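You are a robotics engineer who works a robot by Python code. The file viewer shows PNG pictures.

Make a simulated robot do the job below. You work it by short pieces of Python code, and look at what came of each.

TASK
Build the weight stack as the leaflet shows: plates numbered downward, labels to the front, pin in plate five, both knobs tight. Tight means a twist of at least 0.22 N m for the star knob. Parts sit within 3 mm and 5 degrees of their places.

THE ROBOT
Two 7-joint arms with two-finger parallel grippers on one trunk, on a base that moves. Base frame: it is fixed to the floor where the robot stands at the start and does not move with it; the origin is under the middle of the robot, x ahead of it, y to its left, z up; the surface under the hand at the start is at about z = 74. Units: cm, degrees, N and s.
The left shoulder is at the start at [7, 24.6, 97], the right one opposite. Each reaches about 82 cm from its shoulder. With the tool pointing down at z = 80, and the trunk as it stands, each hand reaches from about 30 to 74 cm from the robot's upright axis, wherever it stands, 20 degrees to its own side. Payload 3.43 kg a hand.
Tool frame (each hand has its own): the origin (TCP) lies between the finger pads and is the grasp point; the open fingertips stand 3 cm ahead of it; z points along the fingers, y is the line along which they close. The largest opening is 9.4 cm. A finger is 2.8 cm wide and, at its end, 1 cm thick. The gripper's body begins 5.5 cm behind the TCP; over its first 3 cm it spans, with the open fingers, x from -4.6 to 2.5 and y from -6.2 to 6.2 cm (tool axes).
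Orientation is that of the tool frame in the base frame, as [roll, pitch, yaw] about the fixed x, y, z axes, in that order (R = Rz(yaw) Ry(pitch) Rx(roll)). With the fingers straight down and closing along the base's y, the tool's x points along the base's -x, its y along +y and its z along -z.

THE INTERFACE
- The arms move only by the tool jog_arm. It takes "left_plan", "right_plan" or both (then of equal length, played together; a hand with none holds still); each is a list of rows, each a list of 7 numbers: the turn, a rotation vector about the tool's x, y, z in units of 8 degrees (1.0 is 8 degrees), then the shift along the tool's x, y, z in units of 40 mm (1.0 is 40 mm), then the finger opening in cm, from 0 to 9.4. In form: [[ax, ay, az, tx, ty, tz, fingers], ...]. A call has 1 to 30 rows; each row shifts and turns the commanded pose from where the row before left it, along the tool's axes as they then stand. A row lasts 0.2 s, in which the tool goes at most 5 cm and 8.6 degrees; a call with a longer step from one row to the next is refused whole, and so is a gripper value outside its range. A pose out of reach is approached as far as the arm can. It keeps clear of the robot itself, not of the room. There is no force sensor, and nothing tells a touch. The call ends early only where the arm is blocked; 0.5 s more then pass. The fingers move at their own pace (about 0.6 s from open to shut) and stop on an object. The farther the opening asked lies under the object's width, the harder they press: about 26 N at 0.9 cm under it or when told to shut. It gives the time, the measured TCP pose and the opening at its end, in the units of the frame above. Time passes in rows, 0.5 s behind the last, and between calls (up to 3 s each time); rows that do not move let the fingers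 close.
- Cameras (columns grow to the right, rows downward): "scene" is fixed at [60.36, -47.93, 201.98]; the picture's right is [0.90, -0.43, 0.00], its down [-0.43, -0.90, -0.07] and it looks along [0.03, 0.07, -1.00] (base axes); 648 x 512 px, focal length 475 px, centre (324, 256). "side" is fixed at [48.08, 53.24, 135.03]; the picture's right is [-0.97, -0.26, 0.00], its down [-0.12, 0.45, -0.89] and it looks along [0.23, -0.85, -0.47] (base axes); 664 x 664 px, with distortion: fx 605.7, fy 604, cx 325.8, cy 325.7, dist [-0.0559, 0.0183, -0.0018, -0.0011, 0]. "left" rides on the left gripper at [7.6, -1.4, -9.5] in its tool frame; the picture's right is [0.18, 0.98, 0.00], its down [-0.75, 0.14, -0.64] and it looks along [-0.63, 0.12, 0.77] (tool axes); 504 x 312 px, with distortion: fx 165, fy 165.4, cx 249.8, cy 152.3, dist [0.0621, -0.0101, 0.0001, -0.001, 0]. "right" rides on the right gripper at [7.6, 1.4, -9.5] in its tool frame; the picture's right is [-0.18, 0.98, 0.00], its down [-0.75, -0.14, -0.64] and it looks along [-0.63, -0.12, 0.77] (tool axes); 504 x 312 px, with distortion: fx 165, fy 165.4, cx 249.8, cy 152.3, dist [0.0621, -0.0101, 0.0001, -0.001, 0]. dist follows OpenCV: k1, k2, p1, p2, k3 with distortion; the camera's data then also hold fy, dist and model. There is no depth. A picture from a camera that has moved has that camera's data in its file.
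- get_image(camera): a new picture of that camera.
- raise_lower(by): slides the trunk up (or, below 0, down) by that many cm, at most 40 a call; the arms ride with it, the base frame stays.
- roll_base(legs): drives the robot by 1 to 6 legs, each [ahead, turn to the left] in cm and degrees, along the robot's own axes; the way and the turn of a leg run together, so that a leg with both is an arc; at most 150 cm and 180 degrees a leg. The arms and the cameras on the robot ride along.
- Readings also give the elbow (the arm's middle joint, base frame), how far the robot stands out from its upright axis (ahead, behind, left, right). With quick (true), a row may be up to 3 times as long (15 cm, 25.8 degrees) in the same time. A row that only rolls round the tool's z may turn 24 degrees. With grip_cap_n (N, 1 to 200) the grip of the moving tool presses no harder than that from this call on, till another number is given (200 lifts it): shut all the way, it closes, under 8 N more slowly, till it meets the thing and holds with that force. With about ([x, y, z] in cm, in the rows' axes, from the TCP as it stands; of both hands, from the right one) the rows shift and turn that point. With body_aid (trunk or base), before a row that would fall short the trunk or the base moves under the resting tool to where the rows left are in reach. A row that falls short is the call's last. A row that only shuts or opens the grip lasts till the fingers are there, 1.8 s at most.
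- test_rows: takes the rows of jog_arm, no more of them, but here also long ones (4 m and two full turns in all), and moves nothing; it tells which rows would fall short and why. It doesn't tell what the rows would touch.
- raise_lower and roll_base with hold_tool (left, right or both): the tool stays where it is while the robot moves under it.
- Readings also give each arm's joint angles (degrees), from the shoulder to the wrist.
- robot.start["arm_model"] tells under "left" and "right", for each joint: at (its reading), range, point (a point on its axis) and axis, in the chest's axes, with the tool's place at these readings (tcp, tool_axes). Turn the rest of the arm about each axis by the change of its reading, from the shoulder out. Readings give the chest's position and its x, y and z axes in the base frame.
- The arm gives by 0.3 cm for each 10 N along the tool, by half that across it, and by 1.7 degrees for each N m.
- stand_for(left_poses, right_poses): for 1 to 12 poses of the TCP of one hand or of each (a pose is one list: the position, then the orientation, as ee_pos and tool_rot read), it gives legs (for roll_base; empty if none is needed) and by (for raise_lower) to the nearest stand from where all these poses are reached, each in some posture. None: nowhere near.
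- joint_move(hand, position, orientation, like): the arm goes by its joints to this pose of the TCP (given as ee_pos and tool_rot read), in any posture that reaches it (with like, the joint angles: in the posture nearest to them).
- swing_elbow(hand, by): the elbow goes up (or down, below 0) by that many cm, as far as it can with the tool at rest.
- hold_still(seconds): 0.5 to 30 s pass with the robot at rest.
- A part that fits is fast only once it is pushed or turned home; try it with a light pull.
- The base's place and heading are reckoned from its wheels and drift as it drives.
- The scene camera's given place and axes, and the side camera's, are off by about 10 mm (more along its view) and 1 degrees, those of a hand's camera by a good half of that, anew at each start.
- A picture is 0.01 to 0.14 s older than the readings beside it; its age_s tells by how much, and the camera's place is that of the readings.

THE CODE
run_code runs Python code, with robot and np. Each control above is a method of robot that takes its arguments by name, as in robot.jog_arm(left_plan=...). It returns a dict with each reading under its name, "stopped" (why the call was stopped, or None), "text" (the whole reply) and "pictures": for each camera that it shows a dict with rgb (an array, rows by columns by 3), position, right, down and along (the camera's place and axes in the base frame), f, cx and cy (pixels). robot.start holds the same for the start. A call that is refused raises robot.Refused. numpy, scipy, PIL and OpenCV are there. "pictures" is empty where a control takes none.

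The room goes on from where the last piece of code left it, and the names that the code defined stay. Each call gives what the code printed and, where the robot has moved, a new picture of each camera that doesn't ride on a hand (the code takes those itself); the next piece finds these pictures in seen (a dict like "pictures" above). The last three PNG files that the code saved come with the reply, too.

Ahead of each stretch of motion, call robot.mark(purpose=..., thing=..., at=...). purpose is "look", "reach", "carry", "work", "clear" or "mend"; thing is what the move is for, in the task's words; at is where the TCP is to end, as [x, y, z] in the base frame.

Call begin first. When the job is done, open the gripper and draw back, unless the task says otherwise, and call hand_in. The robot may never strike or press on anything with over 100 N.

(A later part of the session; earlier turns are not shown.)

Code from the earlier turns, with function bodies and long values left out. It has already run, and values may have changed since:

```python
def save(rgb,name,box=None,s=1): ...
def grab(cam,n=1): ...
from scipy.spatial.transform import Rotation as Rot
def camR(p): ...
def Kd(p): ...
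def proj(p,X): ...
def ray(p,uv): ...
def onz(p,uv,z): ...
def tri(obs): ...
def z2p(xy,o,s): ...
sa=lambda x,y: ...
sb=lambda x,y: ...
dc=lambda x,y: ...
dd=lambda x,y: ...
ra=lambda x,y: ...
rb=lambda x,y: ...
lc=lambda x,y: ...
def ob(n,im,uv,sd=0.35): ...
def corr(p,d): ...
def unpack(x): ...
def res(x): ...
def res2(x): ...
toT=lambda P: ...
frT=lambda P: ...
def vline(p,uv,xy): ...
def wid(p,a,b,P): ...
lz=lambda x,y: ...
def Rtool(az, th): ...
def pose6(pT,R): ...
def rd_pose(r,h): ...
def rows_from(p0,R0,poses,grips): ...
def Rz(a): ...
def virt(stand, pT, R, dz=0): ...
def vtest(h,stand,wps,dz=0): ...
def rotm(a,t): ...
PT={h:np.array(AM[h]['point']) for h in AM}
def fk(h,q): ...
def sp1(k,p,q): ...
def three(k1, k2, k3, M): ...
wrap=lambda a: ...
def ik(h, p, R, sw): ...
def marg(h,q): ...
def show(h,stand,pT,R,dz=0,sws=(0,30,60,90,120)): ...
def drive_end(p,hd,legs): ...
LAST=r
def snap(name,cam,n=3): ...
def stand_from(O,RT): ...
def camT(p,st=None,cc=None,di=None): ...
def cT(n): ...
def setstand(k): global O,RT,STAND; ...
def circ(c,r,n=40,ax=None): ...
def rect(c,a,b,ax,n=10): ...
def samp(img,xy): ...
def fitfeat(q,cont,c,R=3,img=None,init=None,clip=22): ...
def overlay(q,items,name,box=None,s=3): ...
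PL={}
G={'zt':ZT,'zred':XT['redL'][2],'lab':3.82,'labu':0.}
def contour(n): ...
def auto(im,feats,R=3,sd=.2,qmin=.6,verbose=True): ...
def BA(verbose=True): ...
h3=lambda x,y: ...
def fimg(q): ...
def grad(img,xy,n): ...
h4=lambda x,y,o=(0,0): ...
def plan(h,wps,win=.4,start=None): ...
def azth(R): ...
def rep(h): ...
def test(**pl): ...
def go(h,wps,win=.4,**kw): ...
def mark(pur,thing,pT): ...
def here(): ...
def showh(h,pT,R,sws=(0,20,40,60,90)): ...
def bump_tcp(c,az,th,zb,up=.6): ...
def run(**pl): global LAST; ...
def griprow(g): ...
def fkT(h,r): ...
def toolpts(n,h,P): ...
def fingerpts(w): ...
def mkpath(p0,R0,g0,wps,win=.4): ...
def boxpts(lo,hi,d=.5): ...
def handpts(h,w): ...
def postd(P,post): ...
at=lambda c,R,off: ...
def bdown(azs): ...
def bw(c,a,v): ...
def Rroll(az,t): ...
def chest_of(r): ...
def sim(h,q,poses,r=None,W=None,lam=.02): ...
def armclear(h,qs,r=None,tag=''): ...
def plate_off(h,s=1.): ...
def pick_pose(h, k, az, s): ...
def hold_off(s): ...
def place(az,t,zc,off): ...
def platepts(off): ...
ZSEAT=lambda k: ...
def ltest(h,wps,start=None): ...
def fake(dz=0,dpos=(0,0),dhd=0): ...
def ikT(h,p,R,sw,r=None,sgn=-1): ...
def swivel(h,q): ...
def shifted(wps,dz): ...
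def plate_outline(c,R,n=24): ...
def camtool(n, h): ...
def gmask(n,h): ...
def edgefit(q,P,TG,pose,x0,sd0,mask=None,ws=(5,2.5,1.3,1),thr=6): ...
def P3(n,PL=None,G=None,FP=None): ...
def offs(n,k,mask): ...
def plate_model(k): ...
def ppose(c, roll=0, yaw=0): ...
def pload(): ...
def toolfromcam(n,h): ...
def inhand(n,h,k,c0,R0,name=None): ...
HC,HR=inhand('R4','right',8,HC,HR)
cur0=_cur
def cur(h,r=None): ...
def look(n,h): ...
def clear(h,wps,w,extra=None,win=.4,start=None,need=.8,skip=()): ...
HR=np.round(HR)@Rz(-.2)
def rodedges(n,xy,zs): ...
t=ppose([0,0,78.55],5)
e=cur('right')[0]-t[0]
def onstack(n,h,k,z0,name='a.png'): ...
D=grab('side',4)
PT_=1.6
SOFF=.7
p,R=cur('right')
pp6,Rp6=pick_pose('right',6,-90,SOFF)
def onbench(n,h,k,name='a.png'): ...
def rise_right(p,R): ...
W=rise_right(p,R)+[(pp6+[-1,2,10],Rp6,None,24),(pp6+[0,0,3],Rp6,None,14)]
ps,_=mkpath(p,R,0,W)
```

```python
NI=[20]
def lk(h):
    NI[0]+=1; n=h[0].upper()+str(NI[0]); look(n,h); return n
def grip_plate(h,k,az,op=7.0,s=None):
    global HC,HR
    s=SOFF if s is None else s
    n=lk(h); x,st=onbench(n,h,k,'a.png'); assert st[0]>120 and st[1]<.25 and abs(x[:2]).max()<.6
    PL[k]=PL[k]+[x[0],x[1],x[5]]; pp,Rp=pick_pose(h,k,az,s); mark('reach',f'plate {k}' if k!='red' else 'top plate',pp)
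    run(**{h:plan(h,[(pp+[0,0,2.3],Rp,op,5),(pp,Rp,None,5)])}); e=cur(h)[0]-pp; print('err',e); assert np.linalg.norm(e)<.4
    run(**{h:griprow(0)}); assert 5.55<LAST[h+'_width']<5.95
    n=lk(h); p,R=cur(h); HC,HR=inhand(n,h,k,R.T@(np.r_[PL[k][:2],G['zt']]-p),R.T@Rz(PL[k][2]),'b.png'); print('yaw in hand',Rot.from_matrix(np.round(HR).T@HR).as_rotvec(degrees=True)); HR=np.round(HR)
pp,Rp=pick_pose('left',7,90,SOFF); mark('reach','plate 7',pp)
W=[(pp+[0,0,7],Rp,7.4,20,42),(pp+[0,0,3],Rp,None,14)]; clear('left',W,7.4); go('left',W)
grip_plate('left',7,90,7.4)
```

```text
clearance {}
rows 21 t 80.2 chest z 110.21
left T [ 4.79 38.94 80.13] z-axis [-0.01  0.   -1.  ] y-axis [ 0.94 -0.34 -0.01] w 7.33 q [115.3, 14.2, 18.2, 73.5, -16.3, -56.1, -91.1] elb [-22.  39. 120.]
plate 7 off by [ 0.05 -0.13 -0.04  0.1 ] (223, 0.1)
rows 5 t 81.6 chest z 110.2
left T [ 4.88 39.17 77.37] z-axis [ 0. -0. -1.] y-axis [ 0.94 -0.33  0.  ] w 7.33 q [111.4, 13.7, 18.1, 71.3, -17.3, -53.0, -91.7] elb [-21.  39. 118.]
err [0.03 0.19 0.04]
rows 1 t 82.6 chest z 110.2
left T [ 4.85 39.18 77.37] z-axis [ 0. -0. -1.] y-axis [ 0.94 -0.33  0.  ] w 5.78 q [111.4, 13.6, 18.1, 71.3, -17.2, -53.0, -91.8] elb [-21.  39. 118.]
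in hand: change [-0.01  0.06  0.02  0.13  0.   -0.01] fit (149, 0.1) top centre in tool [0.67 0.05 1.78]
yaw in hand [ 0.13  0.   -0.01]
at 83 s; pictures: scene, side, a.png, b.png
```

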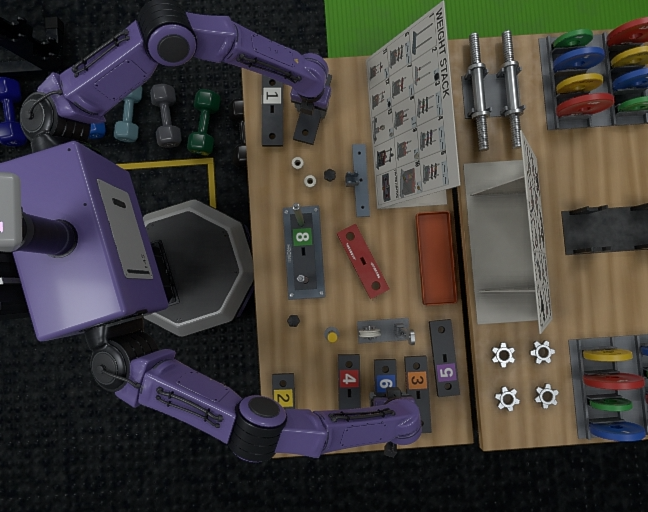

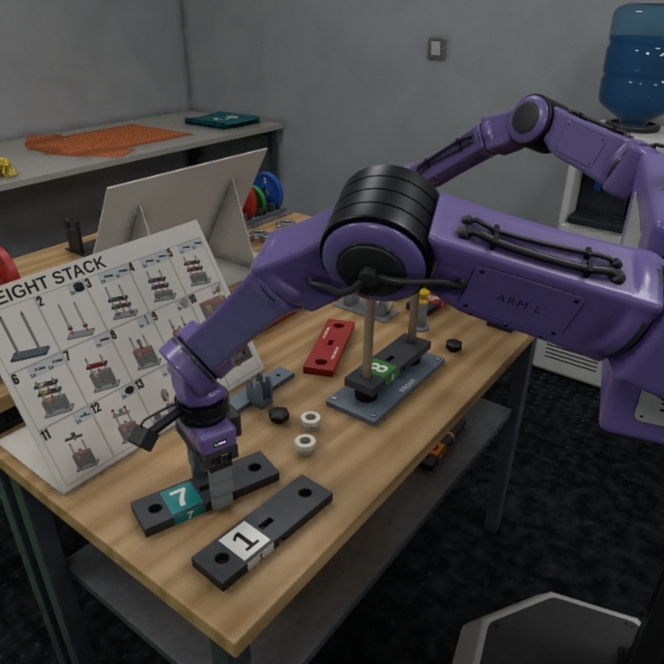

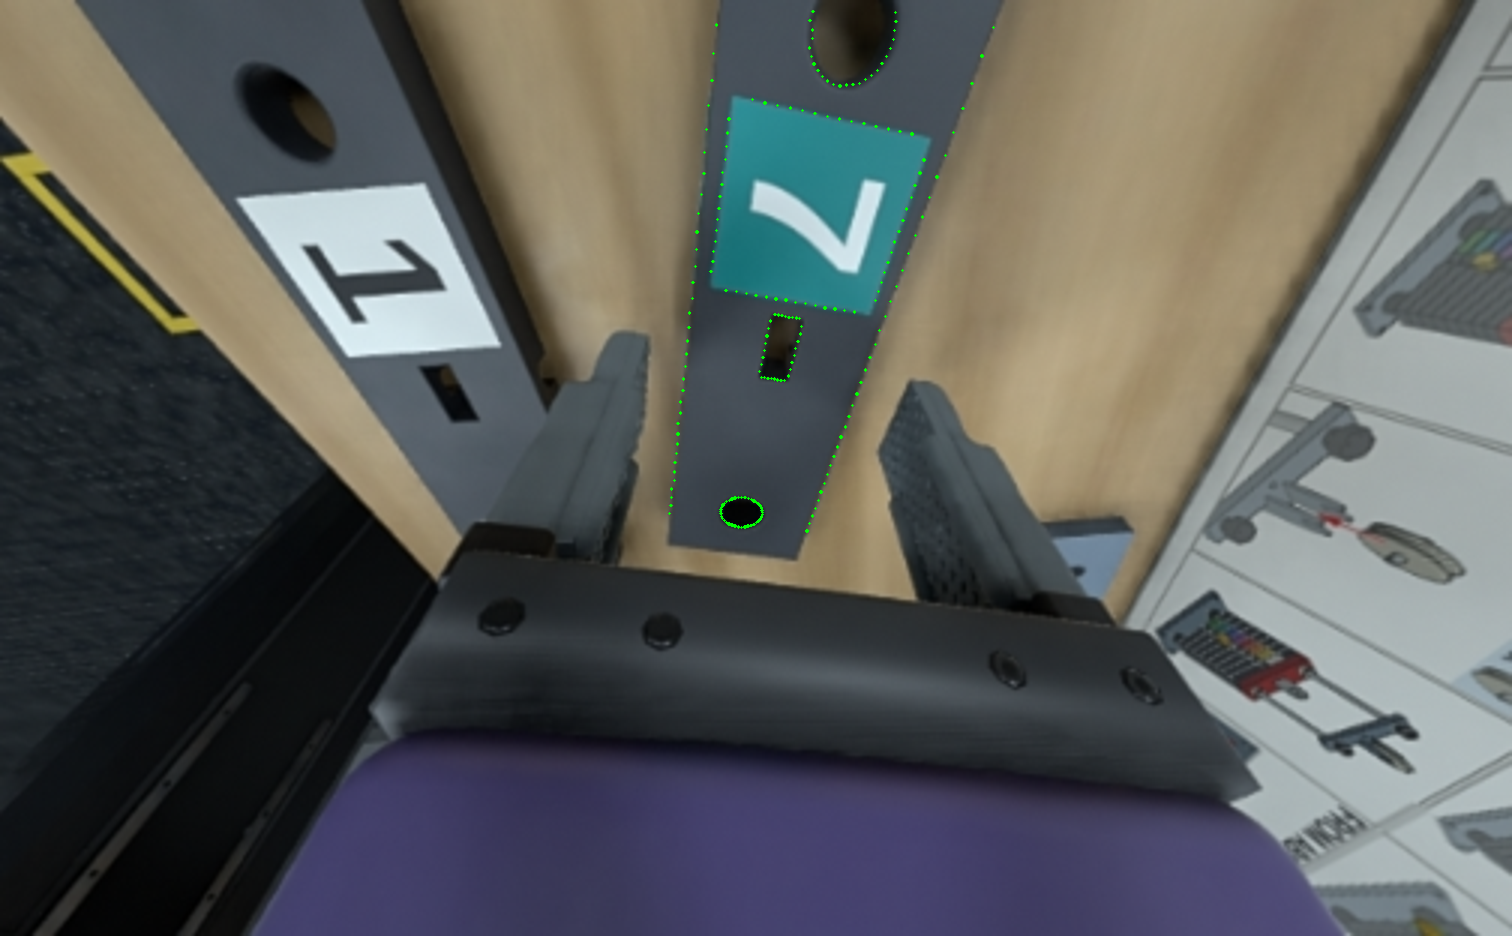

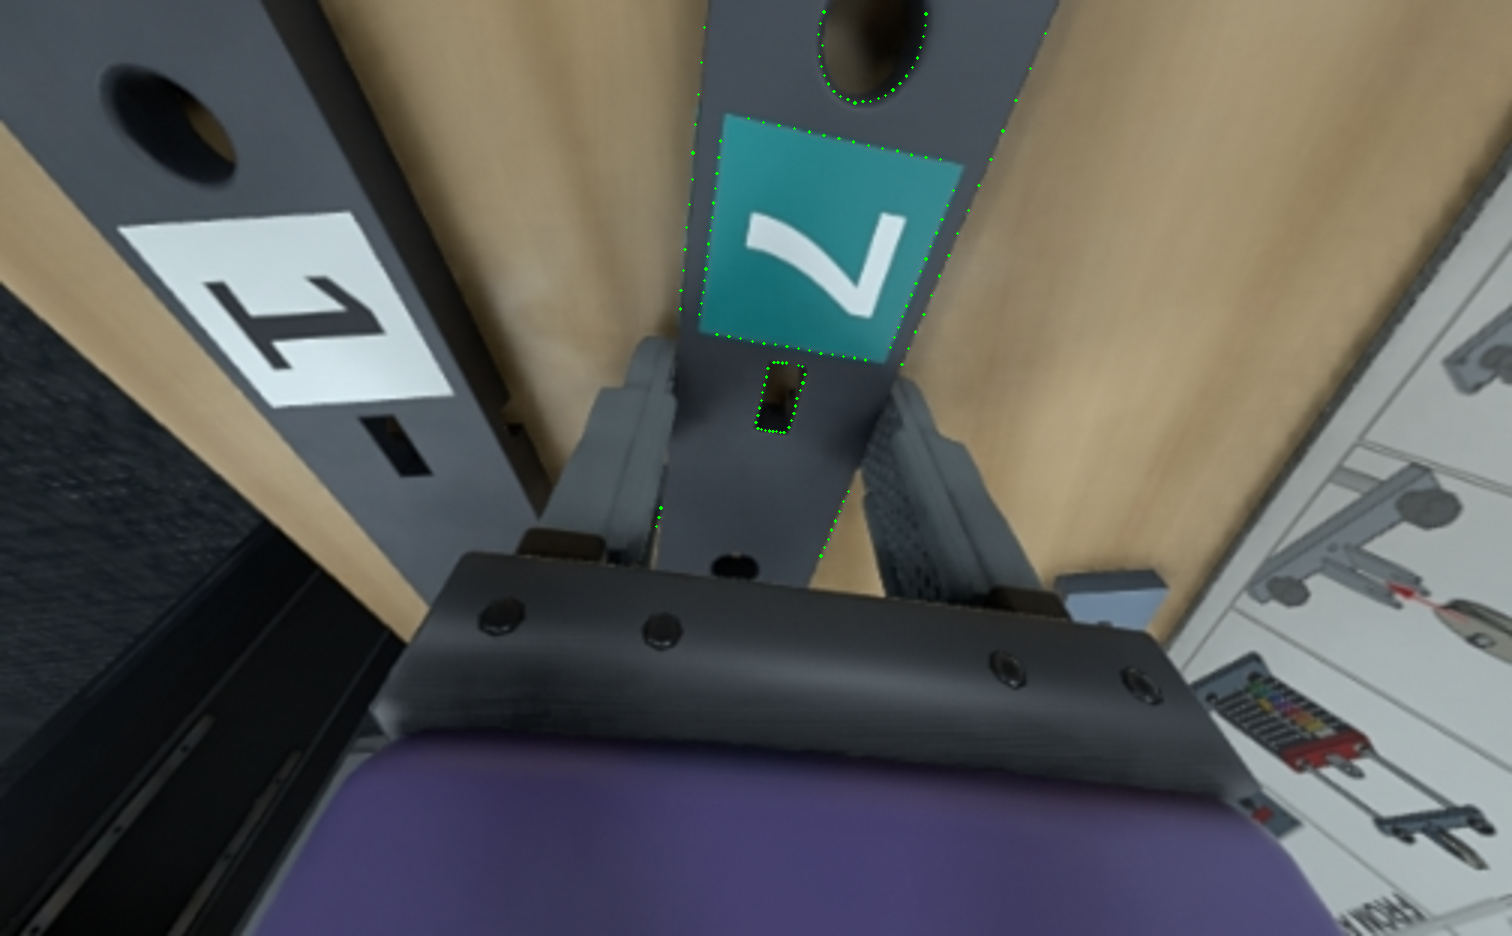

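```python
ZSEAT=lambda k:77.6+(8-(0 if k=='red' else k))*PT_+PT_/2
ZH=108.7; ROLL=5
def DNw(k): return [(*ppose([0,0,104.55]),None,3.5),(*ppose([0,0,101.5],3),None,7),(*ppose([0,0,98],ROLL),None,8),(*ppose([0,0,ZSEAT(k)+1.4],ROLL),None,11),(*ppose([0,0,ZSEAT(k)+.3],ROLL),None,3)]
def carry_plate(h,k,vias,first=None):
    p,R=cur(h); W=(first or [(p+[0,0,4],R,None,10)])+[(*ppose(v[:3],0,v[3] if len(v)>3 else 0),None,22) for v in vias]+[(*ppose([0,0,ZH]),None,10)]
    clear(h,W,5.8,pload(),need=1.); assert ltest(h,W+DNw(k))
    mark('carry',f'plate {k}' if k!='red' else 'top plate',DNw(k)[-1][0]); go(h,W); hover(h,k)
def hover(h,k):
    global HC,HR,TIP
    n=lk(h); HC,HR2=inhand(n,h,k,HC,HR); HR=HR2; q=cT(n); p,R=toolfromcam(n,h); sg=np.sign((q['position'])[1]); tip=np.array([0,7.5*sg,106.65])
    f=fitfeat(q,circ(tip,.3),tip,3.5); TIP=onz(q,f['uv'],106.65)[0]-tip
    print('holes',[(p+R@(HC+HR@[0,s*7.5,-.8])).round(2) for s in(1,-1)],'tip off',TIP,'dr %.1f q %.2f'%(f['dr'],f['q']))
    u=proj(q,tip)[0]; overlay(q,[f['cont'],(proj(q,circ(tip-[0,0,1.95],.8)[0]),'red')],'a.png',(int(u[0])-30,0,int(u[0])+30,45),12)
carry_plate('left',7,[[2,25,108.5],[0,8,109.3]])
```

```text
clearance {'fingers-table': (0.49, 0), 'load-table': (0.11, 0), 'load-rodL': (1.2, 19), 'fingers-rodL': (2.8, 14), 'load-rodR': (1.2, 19)}
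left every row is in reach
rows 20 t 88.4 chest z 110.24
left T [ -0.02  -0.65 111.38] z-axis [-0.   -0.01 -1.  ] y-axis [ 1. -0. -0.] w 5.78 q [138.5, -14.3, 59.9, 59.4, 4.5, -104.8, -12.8] elb [-25.  22. 130.]
in hand: change [-0.01  0.    0.01 -0.46  0.01 -0.14] fit (147, 0.14) top centre in tool [0.67 0.05 1.77]
holes [array([  0.02,   7.49, 108.77]), array([ -0.05,  -7.51, 108.99])] tip off [ 0.08 -0.18  0.  ] dr -0.6 q 0.80
at 88 s; pictures: scene, side, a.png
```

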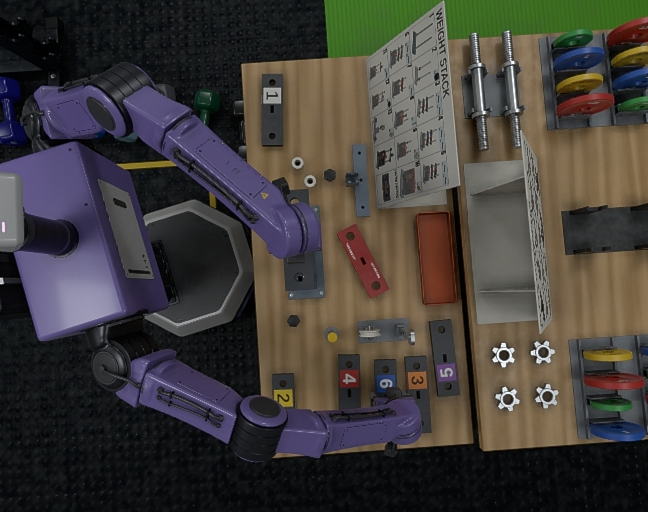

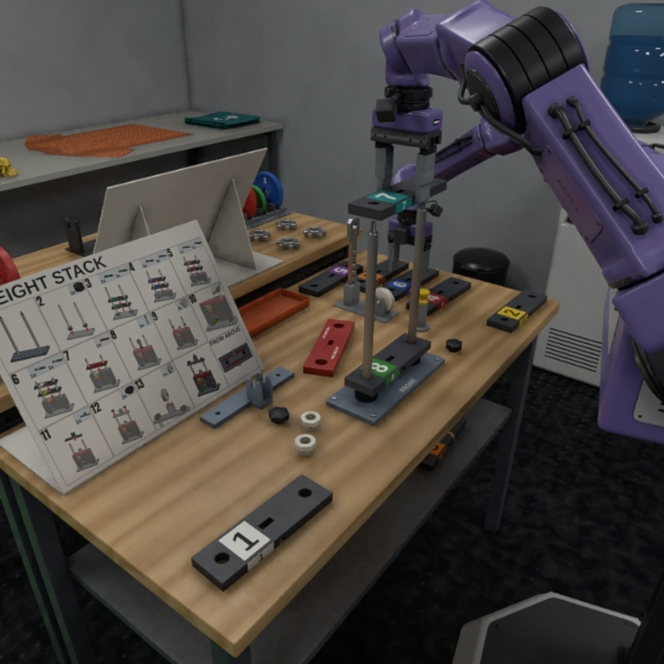

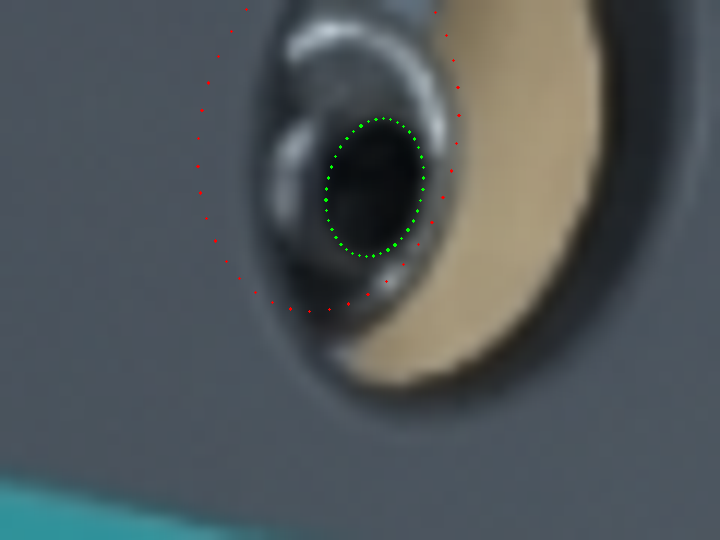

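```python
S=grab('scene',8); qs=camT(S); p,R=toolfromcam('L'+str(NI[0]),'left'); c=p+R@(HC+HR@[0,-7.5,-.1]); tip=np.array([0,-7.5,106.65])
f=fitfeat(qs,circ(c,.9),c,2); print('hole by scene',onz(qs,f['uv'],c[2]),f['q'],'by hand',c)
overlay(qs,[(f['cont'],'red'),(proj(qs,tip),'lime')],'a.png',(285,262,317,294),24)
print(cur0('left')[0],p,fkT('left',LAST)[0])
```

```text
hole by scene [[ -0.39  -7.33 109.69]] 0.75 by hand [ -0.05  -7.5  109.69]
[ -0.02  -0.65 111.38] [ -0.06  -0.67 111.45] [  0.08  -0.62 111.52]
at 88 s; pictures: a.png
```

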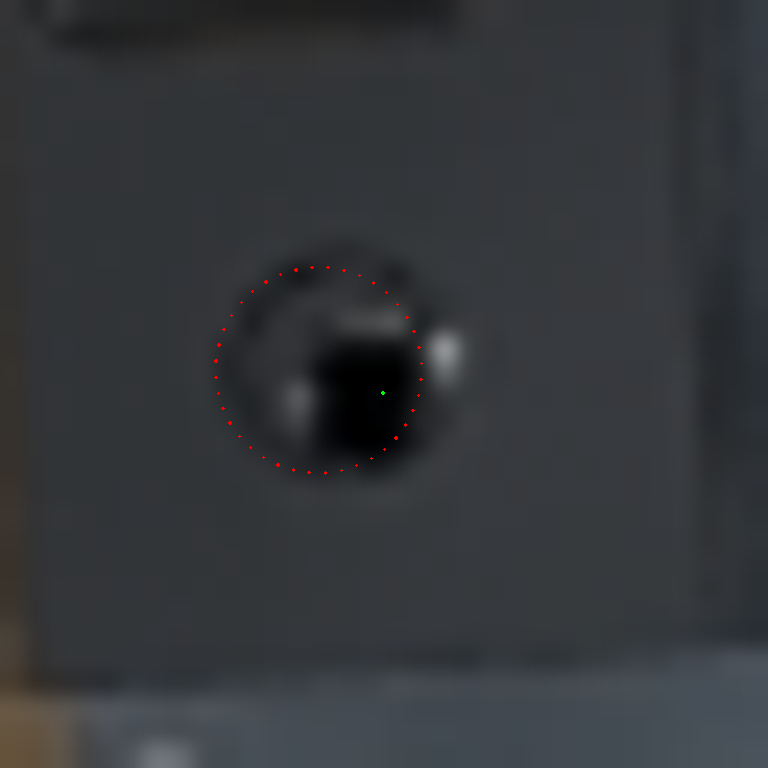

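```python
OFF=np.array([.02,-.18,-.3])
def ppose(c,roll=0,yaw=0):
    Rp_=Rot.from_euler('y',-roll,degrees=True).as_matrix()@Rz(yaw+OFF[2]); R=Rp_@HR.T; return np.array(c,float)+[OFF[0],OFF[1],0]-R@(HC-HR[:,2]*PT_/2),R
def thread(h,k):
    t1=ppose([0,0,104.6]); go(h,[(*ppose([0,0,108]),None,3),(*t1,None,4)]); e=cur(h)[0]-t1[0]; print('err',e); assert e[2]<.3 and abs(e[:2]).max()<.35
def lower(h,k,stop=None):
    W=DNw(k)[1:]; clear(h,W,5.8,need=.4); ps,_=mkpath(*cur(h),0,W); armclear(h,sim(h,LAST[h+'_joint angles'],ps))
    if stop:
        t=ppose([0,0,stop],ROLL); go(h,W[:2]+[(*t,None,8)]); e=cur(h)[0]-t[0]; print('err',e); assert abs(e).max()<.3; return
    go(h,W); e=cur(h)[0]-W[-1][0]; print('err',e); assert abs(e).max()<.45
thread('left',7); lower('left',7,stop=93.2)
S=grab('scene',6); save(S['rgb'],'a.png',(255,185,345,305),9); D=grab('side',4); save(D['rgb'],'b.png',(330,130,480,330),6)
```

```text
rows 8 t 90.4 chest z 110.24
left T [  0.04  -0.74 107.24] z-axis [ 0.    0.01 -1.  ] y-axis [ 1. -0.  0.] w 5.78 q [137.1, -14.7, 58.0, 64.5, -0.1, -97.1, -14.9] elb [-25.  22. 129.]
err [0.07 0.13 0.08]
clearance {'body-rodR': (1.14, 7), 'camera-rodL': (1.21, 6)}
 arm {'wrist-rodR': (0.96, 12), 'forearm-rodR': (1.46, 12), 'forearm-rodL': (1.87, 15), 'wrist-rodL': (2.93, 15)} min joint margin [ 33.  -0.  89.  64. 138.  68. 152.] end q [120. -23.  43.  77. -26. -55. -20.] elb [-20.  19. 121.]
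rows 10 t 92.7 chest z 110.08
left T [-0.15 -0.94 95.66] z-axis [ 0.08  0.01 -1.  ] y-axis [1.   0.   0.08] w 5.78 q [132.6, -15.9, 52.7, 77.6, -16.3, -72.1, -17.8] elb [-23.  22. 127.]
err [ 0.11 -0.07 -0.09]
at 93 s; pictures: scene, side, a.png, b.png
```

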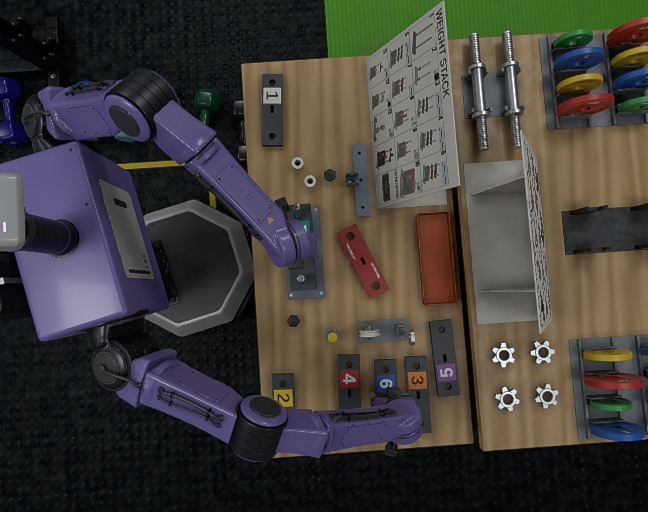

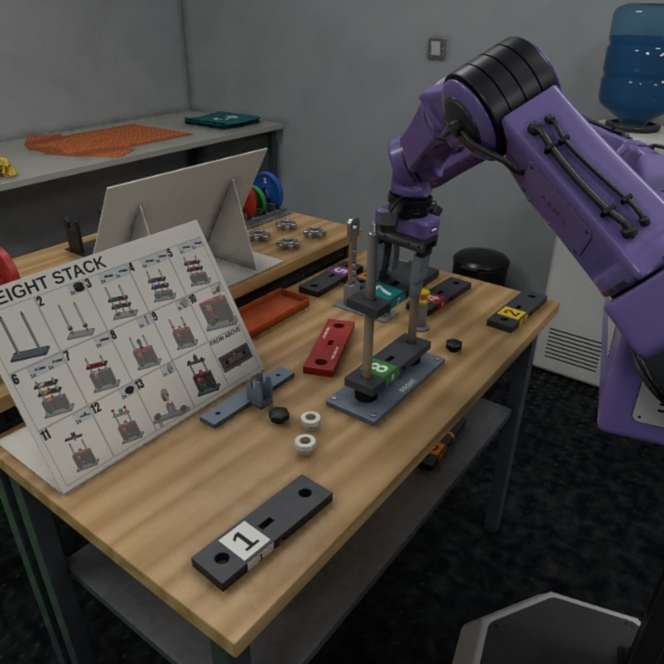

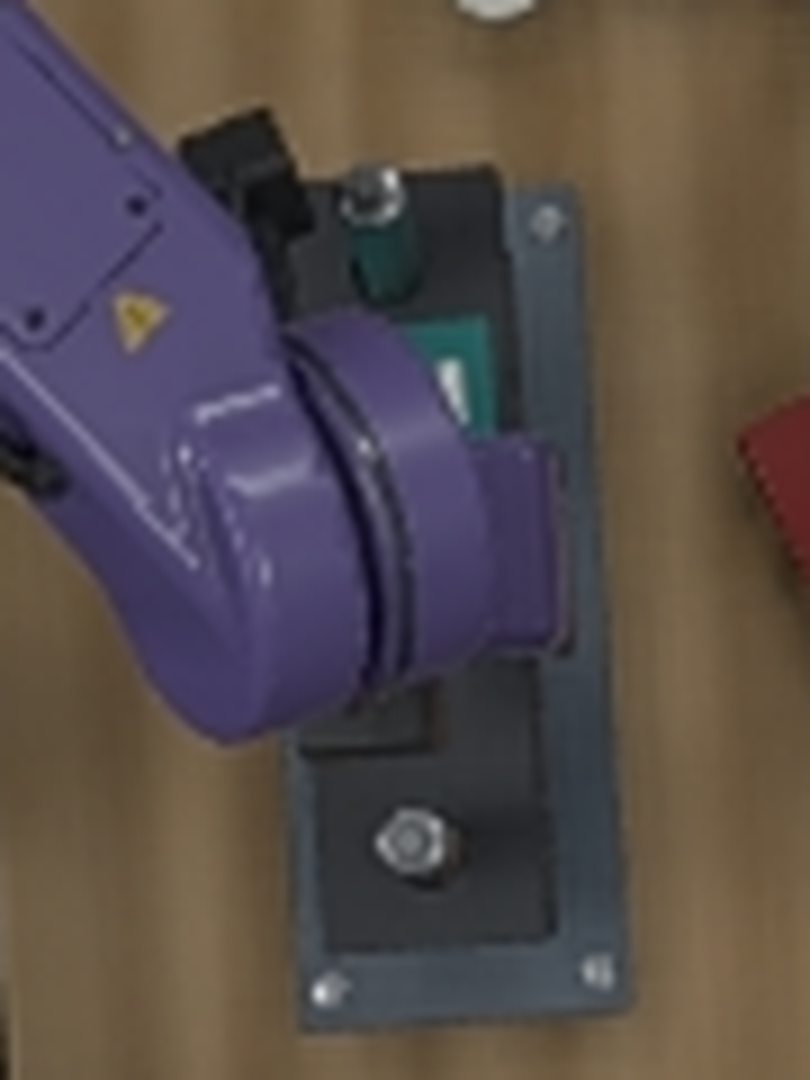

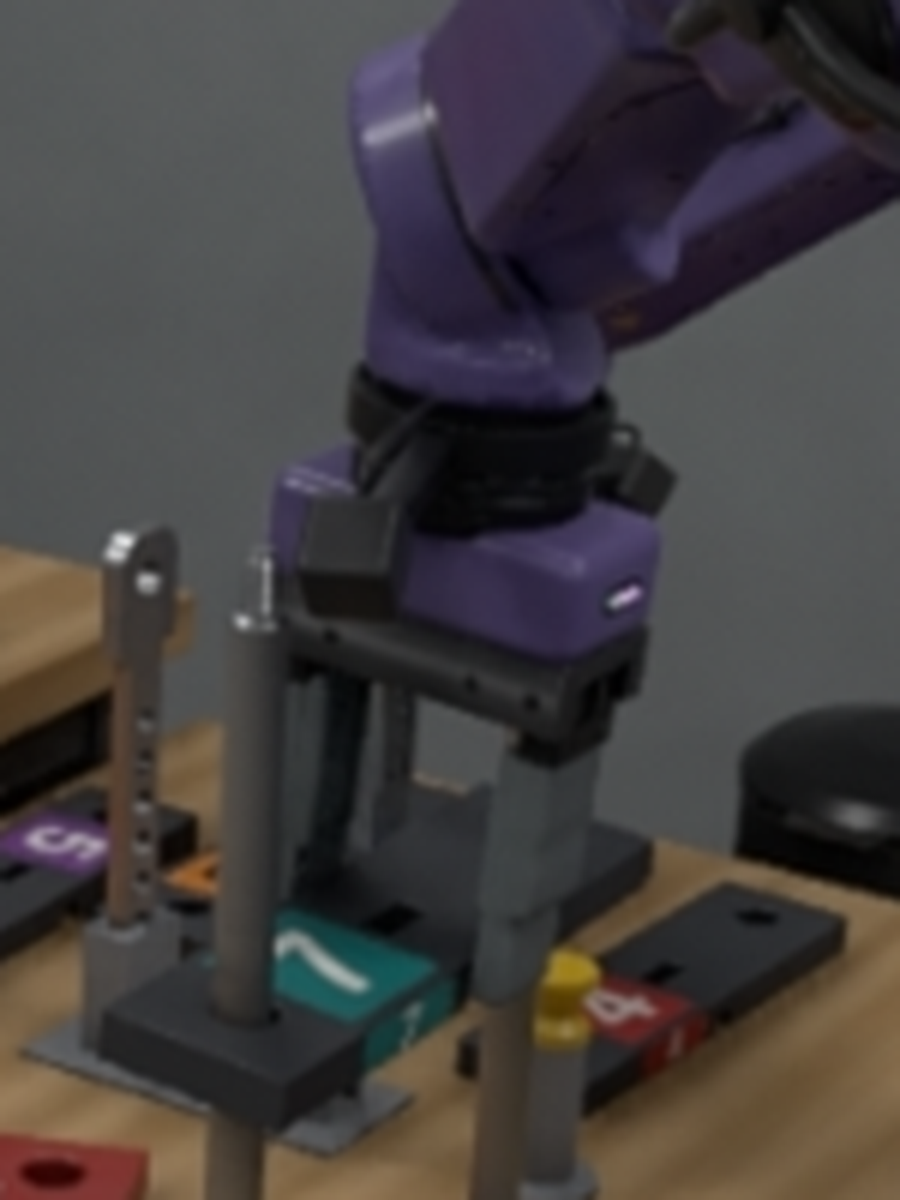

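```python
def release(h,k):
    mark('clear',f'plate {k}' if k!='red' else 'top plate',cur(h)[0]+[0,0,10]); run(**{h:griprow(7.2)}); n=lk(h); return onstack(n,h,k,ZSEAT(k)+PT_/2,'b.png')
W=DNw(7)[3:]; go('left',W); e=cur('left')[0]-W[-1][0]; print('err',e); assert abs(e).max()<.45
release('left',7)
```

```text
rows 10 t 95.1 chest z 110.09
left T [-0.17 -0.82 83.05] z-axis [ 0.09  0.01 -1.  ] y-axis [ 1.   -0.    0.09] w 5.78 q [112.7, -16.2, 52.1, 76.8, -41.2, -64.2, -9.2] elb [-19.  23. 119.]
err [0.08 0.05 0.2 ]
rows 1 t 96.4 chest z 110.17
left T [-0.33 -0.82 82.83] z-axis [ 0.09  0.01 -1.  ] y-axis [ 1.   -0.01  0.09] w 7.2 q [112.3, -15.9, 52.1, 77.0, -41.5, -63.6, -9.9] elb [-19.  23. 119.]
plate 7 top centre [ 0.09 -0.14 80.87] turn [ 0.    0.01 -0.15] (153, 0.17)
at 96 s; pictures: scene, side, b.png
```

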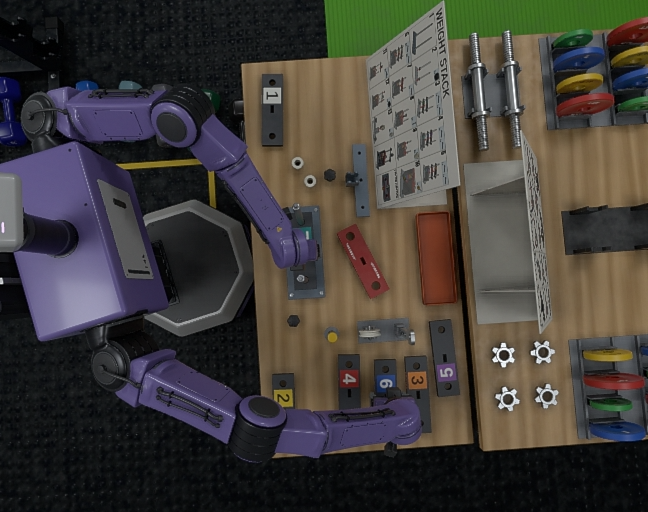

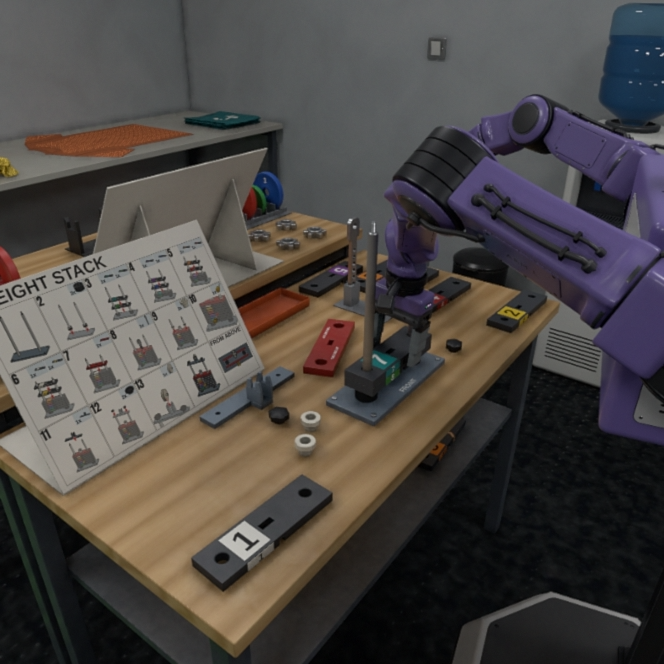

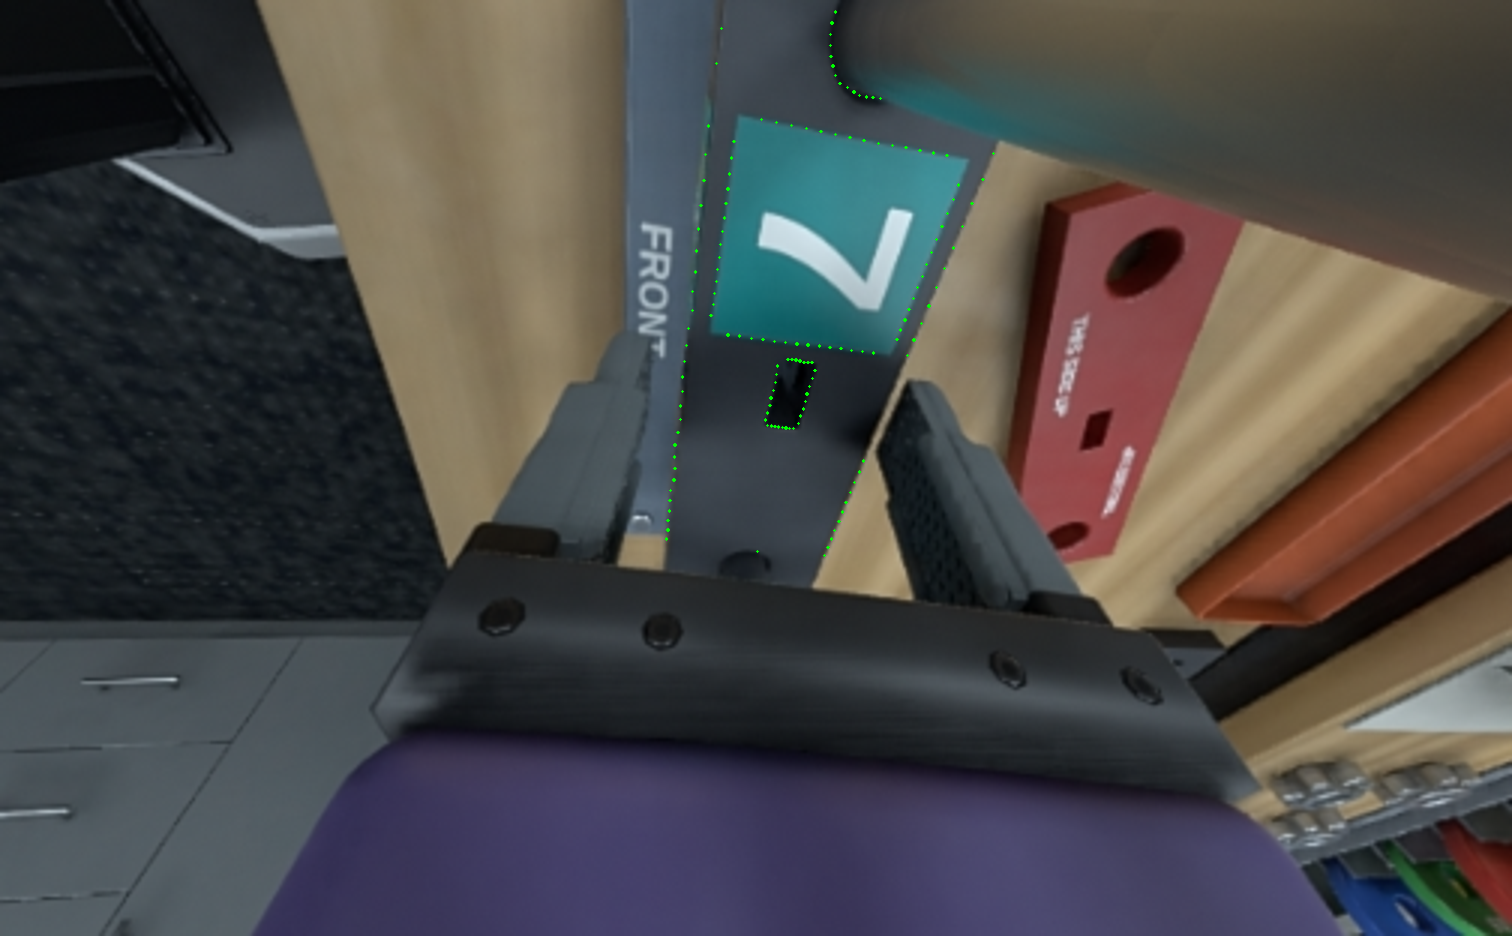

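```python
hd_=np.radians(here()[0][2]); FW=np.array([np.cos(hd_),np.sin(hd_),0])
def sh(wps,d,dz=0): return [(np.array(w[0],float)-d*FW-[0,0,dz],)+tuple(w[1:]) for w in wps]
def tcpw(c,roll=0,az=-90): R=Rroll(az,roll); return (np.array(c,float)-R@np.array([SOFF,0,2.55]),R,None,20)
def seq(k,vias):
    pp,Rp=pick_pose('right',k,-90,SOFF); return [(pp+[0,0,3],Rp,None,20),(pp,Rp,None,5),(pp+[0,0,5],Rp,None,10)]+[tcpw(v) for v in vias]+[tcpw([0,0,108.7]),tcpw([0,0,104]),tcpw([0,0,98],5),tcpw([0,0,ZSEAT(k)+.3],5)]
for d in(4,5,6,11):
    for k,vias in((3,[[22,-38,99],[12,-14,109]]),(4,[[10,-36,88],[12,-14,109]]),(2,[[10,-38,88],[12,-14,109]])):
        print(d,k,end=' '); ltest('right',sh(seq(k,vias),d))
pp,Rp=pick_pose('right',5,-90,SOFF); print(pp,Rp[:,0])
for d in(10,11,12,13):
    r=fake(0,d*FW[:2]); q5=ikT('right',pp,Rp,20,r); c,M=chest_of(r); print(d,np.linalg.norm(M.T@(pp+[0,0,19]-c)-PT['right'][1]).round(1),None if q5 is None else q5.round(0))
```

```text
4 3 right right hand would fall short: row 7, 8, 9 (row 7: the arm would meet the other arm; short by 3.8 cm and 0.0 degrees; the last pose is in reach with the trunk moved by -25.0 cm; with body_aid the robot looks for a place from which the rows are in reach)
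4 4 right right hand would fall short: row 7, 8, 9 (row 7: the arm would meet the other arm; short by 3.8 cm and 0.0 degrees; the last pose is in reach with the trunk moved by -25.0 cm; with body_aid the robot looks for a place from which the rows are in reach)
4 2 right right hand would fall short: row 7, 8, 9 (row 7: the arm would meet the other arm; short by 3.7 cm and 0.0 degrees; the last pose is in reach with the trunk moved by -20.0 cm; with body_aid the robot looks for a place from which the rows are in reach)
5 3 right right hand would fall short: row 7, 8, 9 (row 7: the arm would meet the other arm; short by 3.4 cm and 0.0 degrees; the last pose is in reach with the trunk moved by -25.0 cm; with body_aid the robot looks for a place from which the rows are in reach)
5 4 right right hand would fall short: row 7, 8, 9 (row 7: the arm would meet the other arm; short by 3.5 cm and 0.0 degrees; the last pose is in reach with the trunk moved by -25.0 cm; with body_aid the robot looks for a place from which the rows are in reach)
5 2 right right hand would fall short: row 7, 8, 9 (row 7: the arm would meet the other arm; short by 3.4 cm and 0.0 degrees; the last pose is in reach with the trunk moved by -20.0 cm; with body_aid the robot looks for a place from which the rows are in reach)
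6 3 right right hand would fall short: row 7, 8, 9 (row 7: the arm would meet the other arm; short by 4.0 cm and 0.0 degrees; the last pose is in reach with the trunk moved by -25.0 cm; with body_aid the robot looks for a place from which the rows are in reach)
6 4 right right hand would fall short: row 7, 8, 9 (row 7: the arm would meet the other arm; short by 4.2 cm and 0.0 degrees; the last pose is in reach with the trunk moved by -25.0 cm; with body_aid the robot looks for a place from which the rows are in reach)
6 2 right right hand would fall short: row 7, 8, 9 (row 7: the arm would meet the other arm; short by 4.0 cm and 0.0 degrees; the last pose is in reach with the trunk moved by -20.0 cm; with body_aid the robot looks for a place from which the rows are in reach)
11 3 right right hand would fall short: row 7, 8, 9 (row 7: the arm would meet the other arm; short by 2.7 cm and 0.0 degrees; another posture of the arm reaches the last pose; with body_aid the robot looks for a place from which the rows are in reach)
11 4 right right hand would fall short: row 7, 8, 9 (row 7: the arm would meet the other arm; short by 2.6 cm and 0.0 degrees; another posture of the arm reaches the last pose; with body_aid the robot looks for a place from which the rows are in reach)
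11 2 right right hand would fall short: row 7, 8, 9 (row 7: the arm would meet the other arm; short by 2.5 cm and 0.0 degrees; the last pose is in reach with the trunk moved by 5.0 cm; with body_aid the robot looks for a place from which the rows are in reach)
[ 35.63 -31.46  77.33] [-0.03  1.    0.  ]
10 63.2 None
11 62.3 [ 89.  30.  20.  23.   1. -79. 102.]
12 61.4 [ 95.  33.  17.  34.  -2. -73. 102.]
13 60.6 [ 99.  34.  15.  41.  -4. -70. 102.]
at 96 s; pictures: scene, side
```

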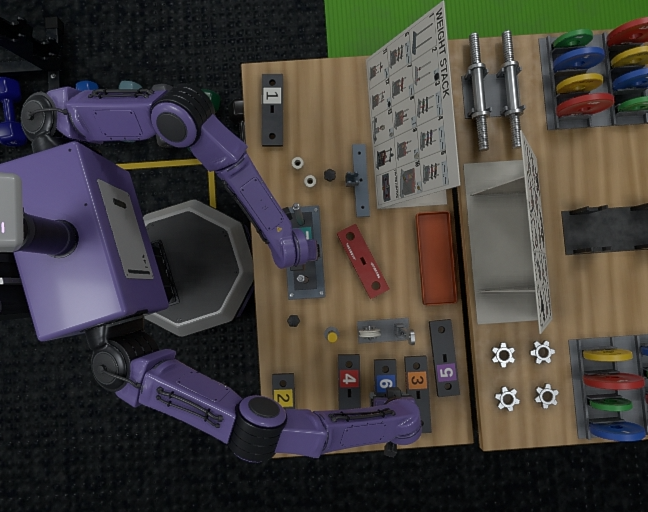

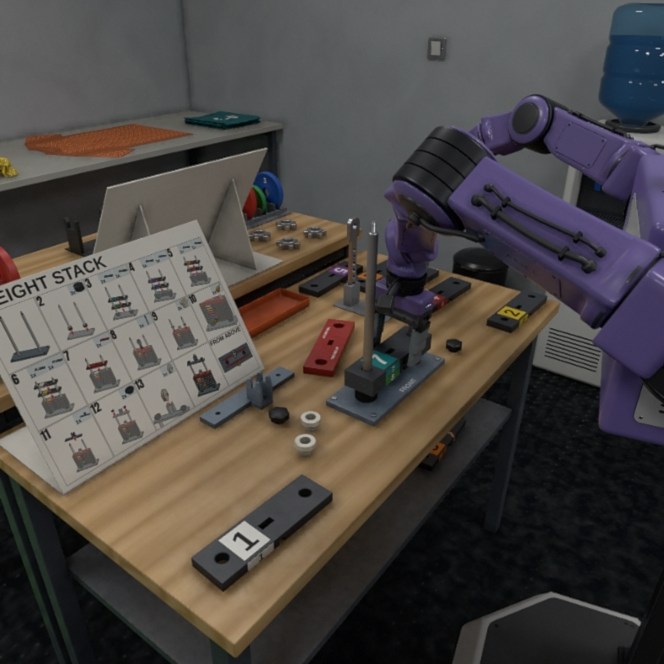

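```python
p,R=cur('left'); pp1,Rp1=pick_pose('left',1,90,SOFF)
W=[(p+[0,0,3.6],R,None,12),(np.array([-10,0,88]),R,None,18),(np.array([-10.5,15,88]),Rtool(90,0),None,22),(pp1+[0,0,7],Rp1,None,22)]
clear('left',W,7.2,need=.6); ps,_=mkpath(p,R,0,W); armclear('left',sim('left',LAST['left_joint angles'],ps))
print('lowest finger over the stack',min(((handpts('left',7.2)['fingers']@R_.T+p_)[lambda_(p_,R_)][:,2].min() if False else 0) for p_,R_ in ps) if False else '')
for p_,R_ in ps[:7]:
    F=handpts('left',7.2)['fingers']@R_.T+p_; m=(abs(F[:,0])<3.1)&(abs(F[:,1])<10.2); print(p_.round(1),F[m,2].min().round(1) if m.any() else None)
```

```text
clearance {'body-rodR': (1.19, 1), 'camera-rodL': (1.32, 0)}
 arm {'wrist-rodL': (2.9, 0), 'forearm-rodL': (1.34, 0), 'wrist-rodR': (1.09, 0), 'forearm-rodR': (1.59, 0)} min joint margin [ 40.   7.  90.  26. 111.  97. 125.] end q [126.  45.  33. 106. -53. -67. -47.] elb [-33.  50. 121.]
lowest finger over the stack 
[-0.4 -0.9 83.4] 85.2
[-0.6 -0.8 85. ] 84.3
[-2.1 -0.7 86.4] 83.8
[-5.1 -0.4 87.2] 84.5
[-8.2  0.2 87.7] 88.2
[-9.9  2.5 88. ] None
[-10.2   6.4  88. ] None
at 96 s; pictures: none, as the robot has not moved
```

```python
mark('clear','plate 7',W[-1][0]); go('left',W)
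for d in(5,12):
    for k,vias in((3,[[22,-38,99],[12,-14,109]]),(4,[[10,-36,88],[12,-14,109]]),(2,[[10,-38,88],[12,-14,109]])):
        print(d,k,end=' '); ltest('right',sh(seq(k,vias),d))
grip_plate('right',6,-90,7.0)
OFF=np.array([0,0,-.2])
carry_plate('right',6,[[14,-36,92],[11,-14,109],[4,-3,109.3]])
```

```text
rows 16 t 100.0 chest z 110.27
left T [-6.13 39.28 84.44] z-axis [ 0. -0. -1.] y-axis [ 1.   -0.07  0.  ] w 7.2 q [126.8, 45.5, 32.2, 106.2, -52.7, -66.1, -47.5] elb [-33.  50. 121.]
5 3 right every row is in reach
5 4 right every row is in reach
5 2 right every row is in reach
12 3 right every row is in reach
12 4 right every row is in reach
12 2 right every row is in reach
plate 6 off by [0.05 0.05 0.13 0.49] (220, 0.14)
rows 6 t 101.6 chest z 110.27
right T [ 19.35 -39.36  77.35] z-axis [ 0.  0. -1.] y-axis [-1.    0.04 -0.  ] w 6.99 q [107.9, 39.7, 5.8, 53.5, -4.8, -61.7, -80.8] elb [ -8. -34. 114.]
err [-0.02 -0.01  0.02]
rows 1 t 102.5 chest z 110.27
right T [ 19.33 -39.37  77.34] z-axis [ 0. -0. -1.] y-axis [-1.    0.04 -0.  ] w 5.77 q [107.8, 39.7, 5.8, 53.4, -4.7, -61.7, -80.8] elb [ -8. -34. 114.]
in hand: change [ 0.02  0.17  0.06  0.09 -0.01 -0.  ] fit (146, 0.14) top centre in tool [0.63 0.03 1.71]
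yaw in hand [ 0.09 -0.01 -0.  ]
clearance {'fingers-table': (0.46, 0), 'load-table': (0.14, 0), 'fingers-rodR': (2.35, 15), 'load-rodR': (1.2, 19), 'load-rodL': (1.2, 19)}
right every row is in reach
rows 20 t 107.4 chest z 110.34
right T [  0.18   0.7  111.09] z-axis [-0.  0. -1.] y-axis [-1.  0.  0.] w 5.77 q [169.1, -0.6, 20.3, 98.4, 21.0, -84.5, -30.3] elb [-27. -18. 138.]
in hand: change [-0.01 -0.09  0.07  0.23  0.01  0.05] fit (141, 0.12) top centre in tool [0.72 0.04 1.64]
holes [array([  0.2 ,   7.57, 108.68]), array([  0.14,  -7.43, 108.62])] tip off [0.05 0.05 0.  ] dr -0.6 q 0.47
at 107 s; pictures: scene, side, b.png, a.png
```

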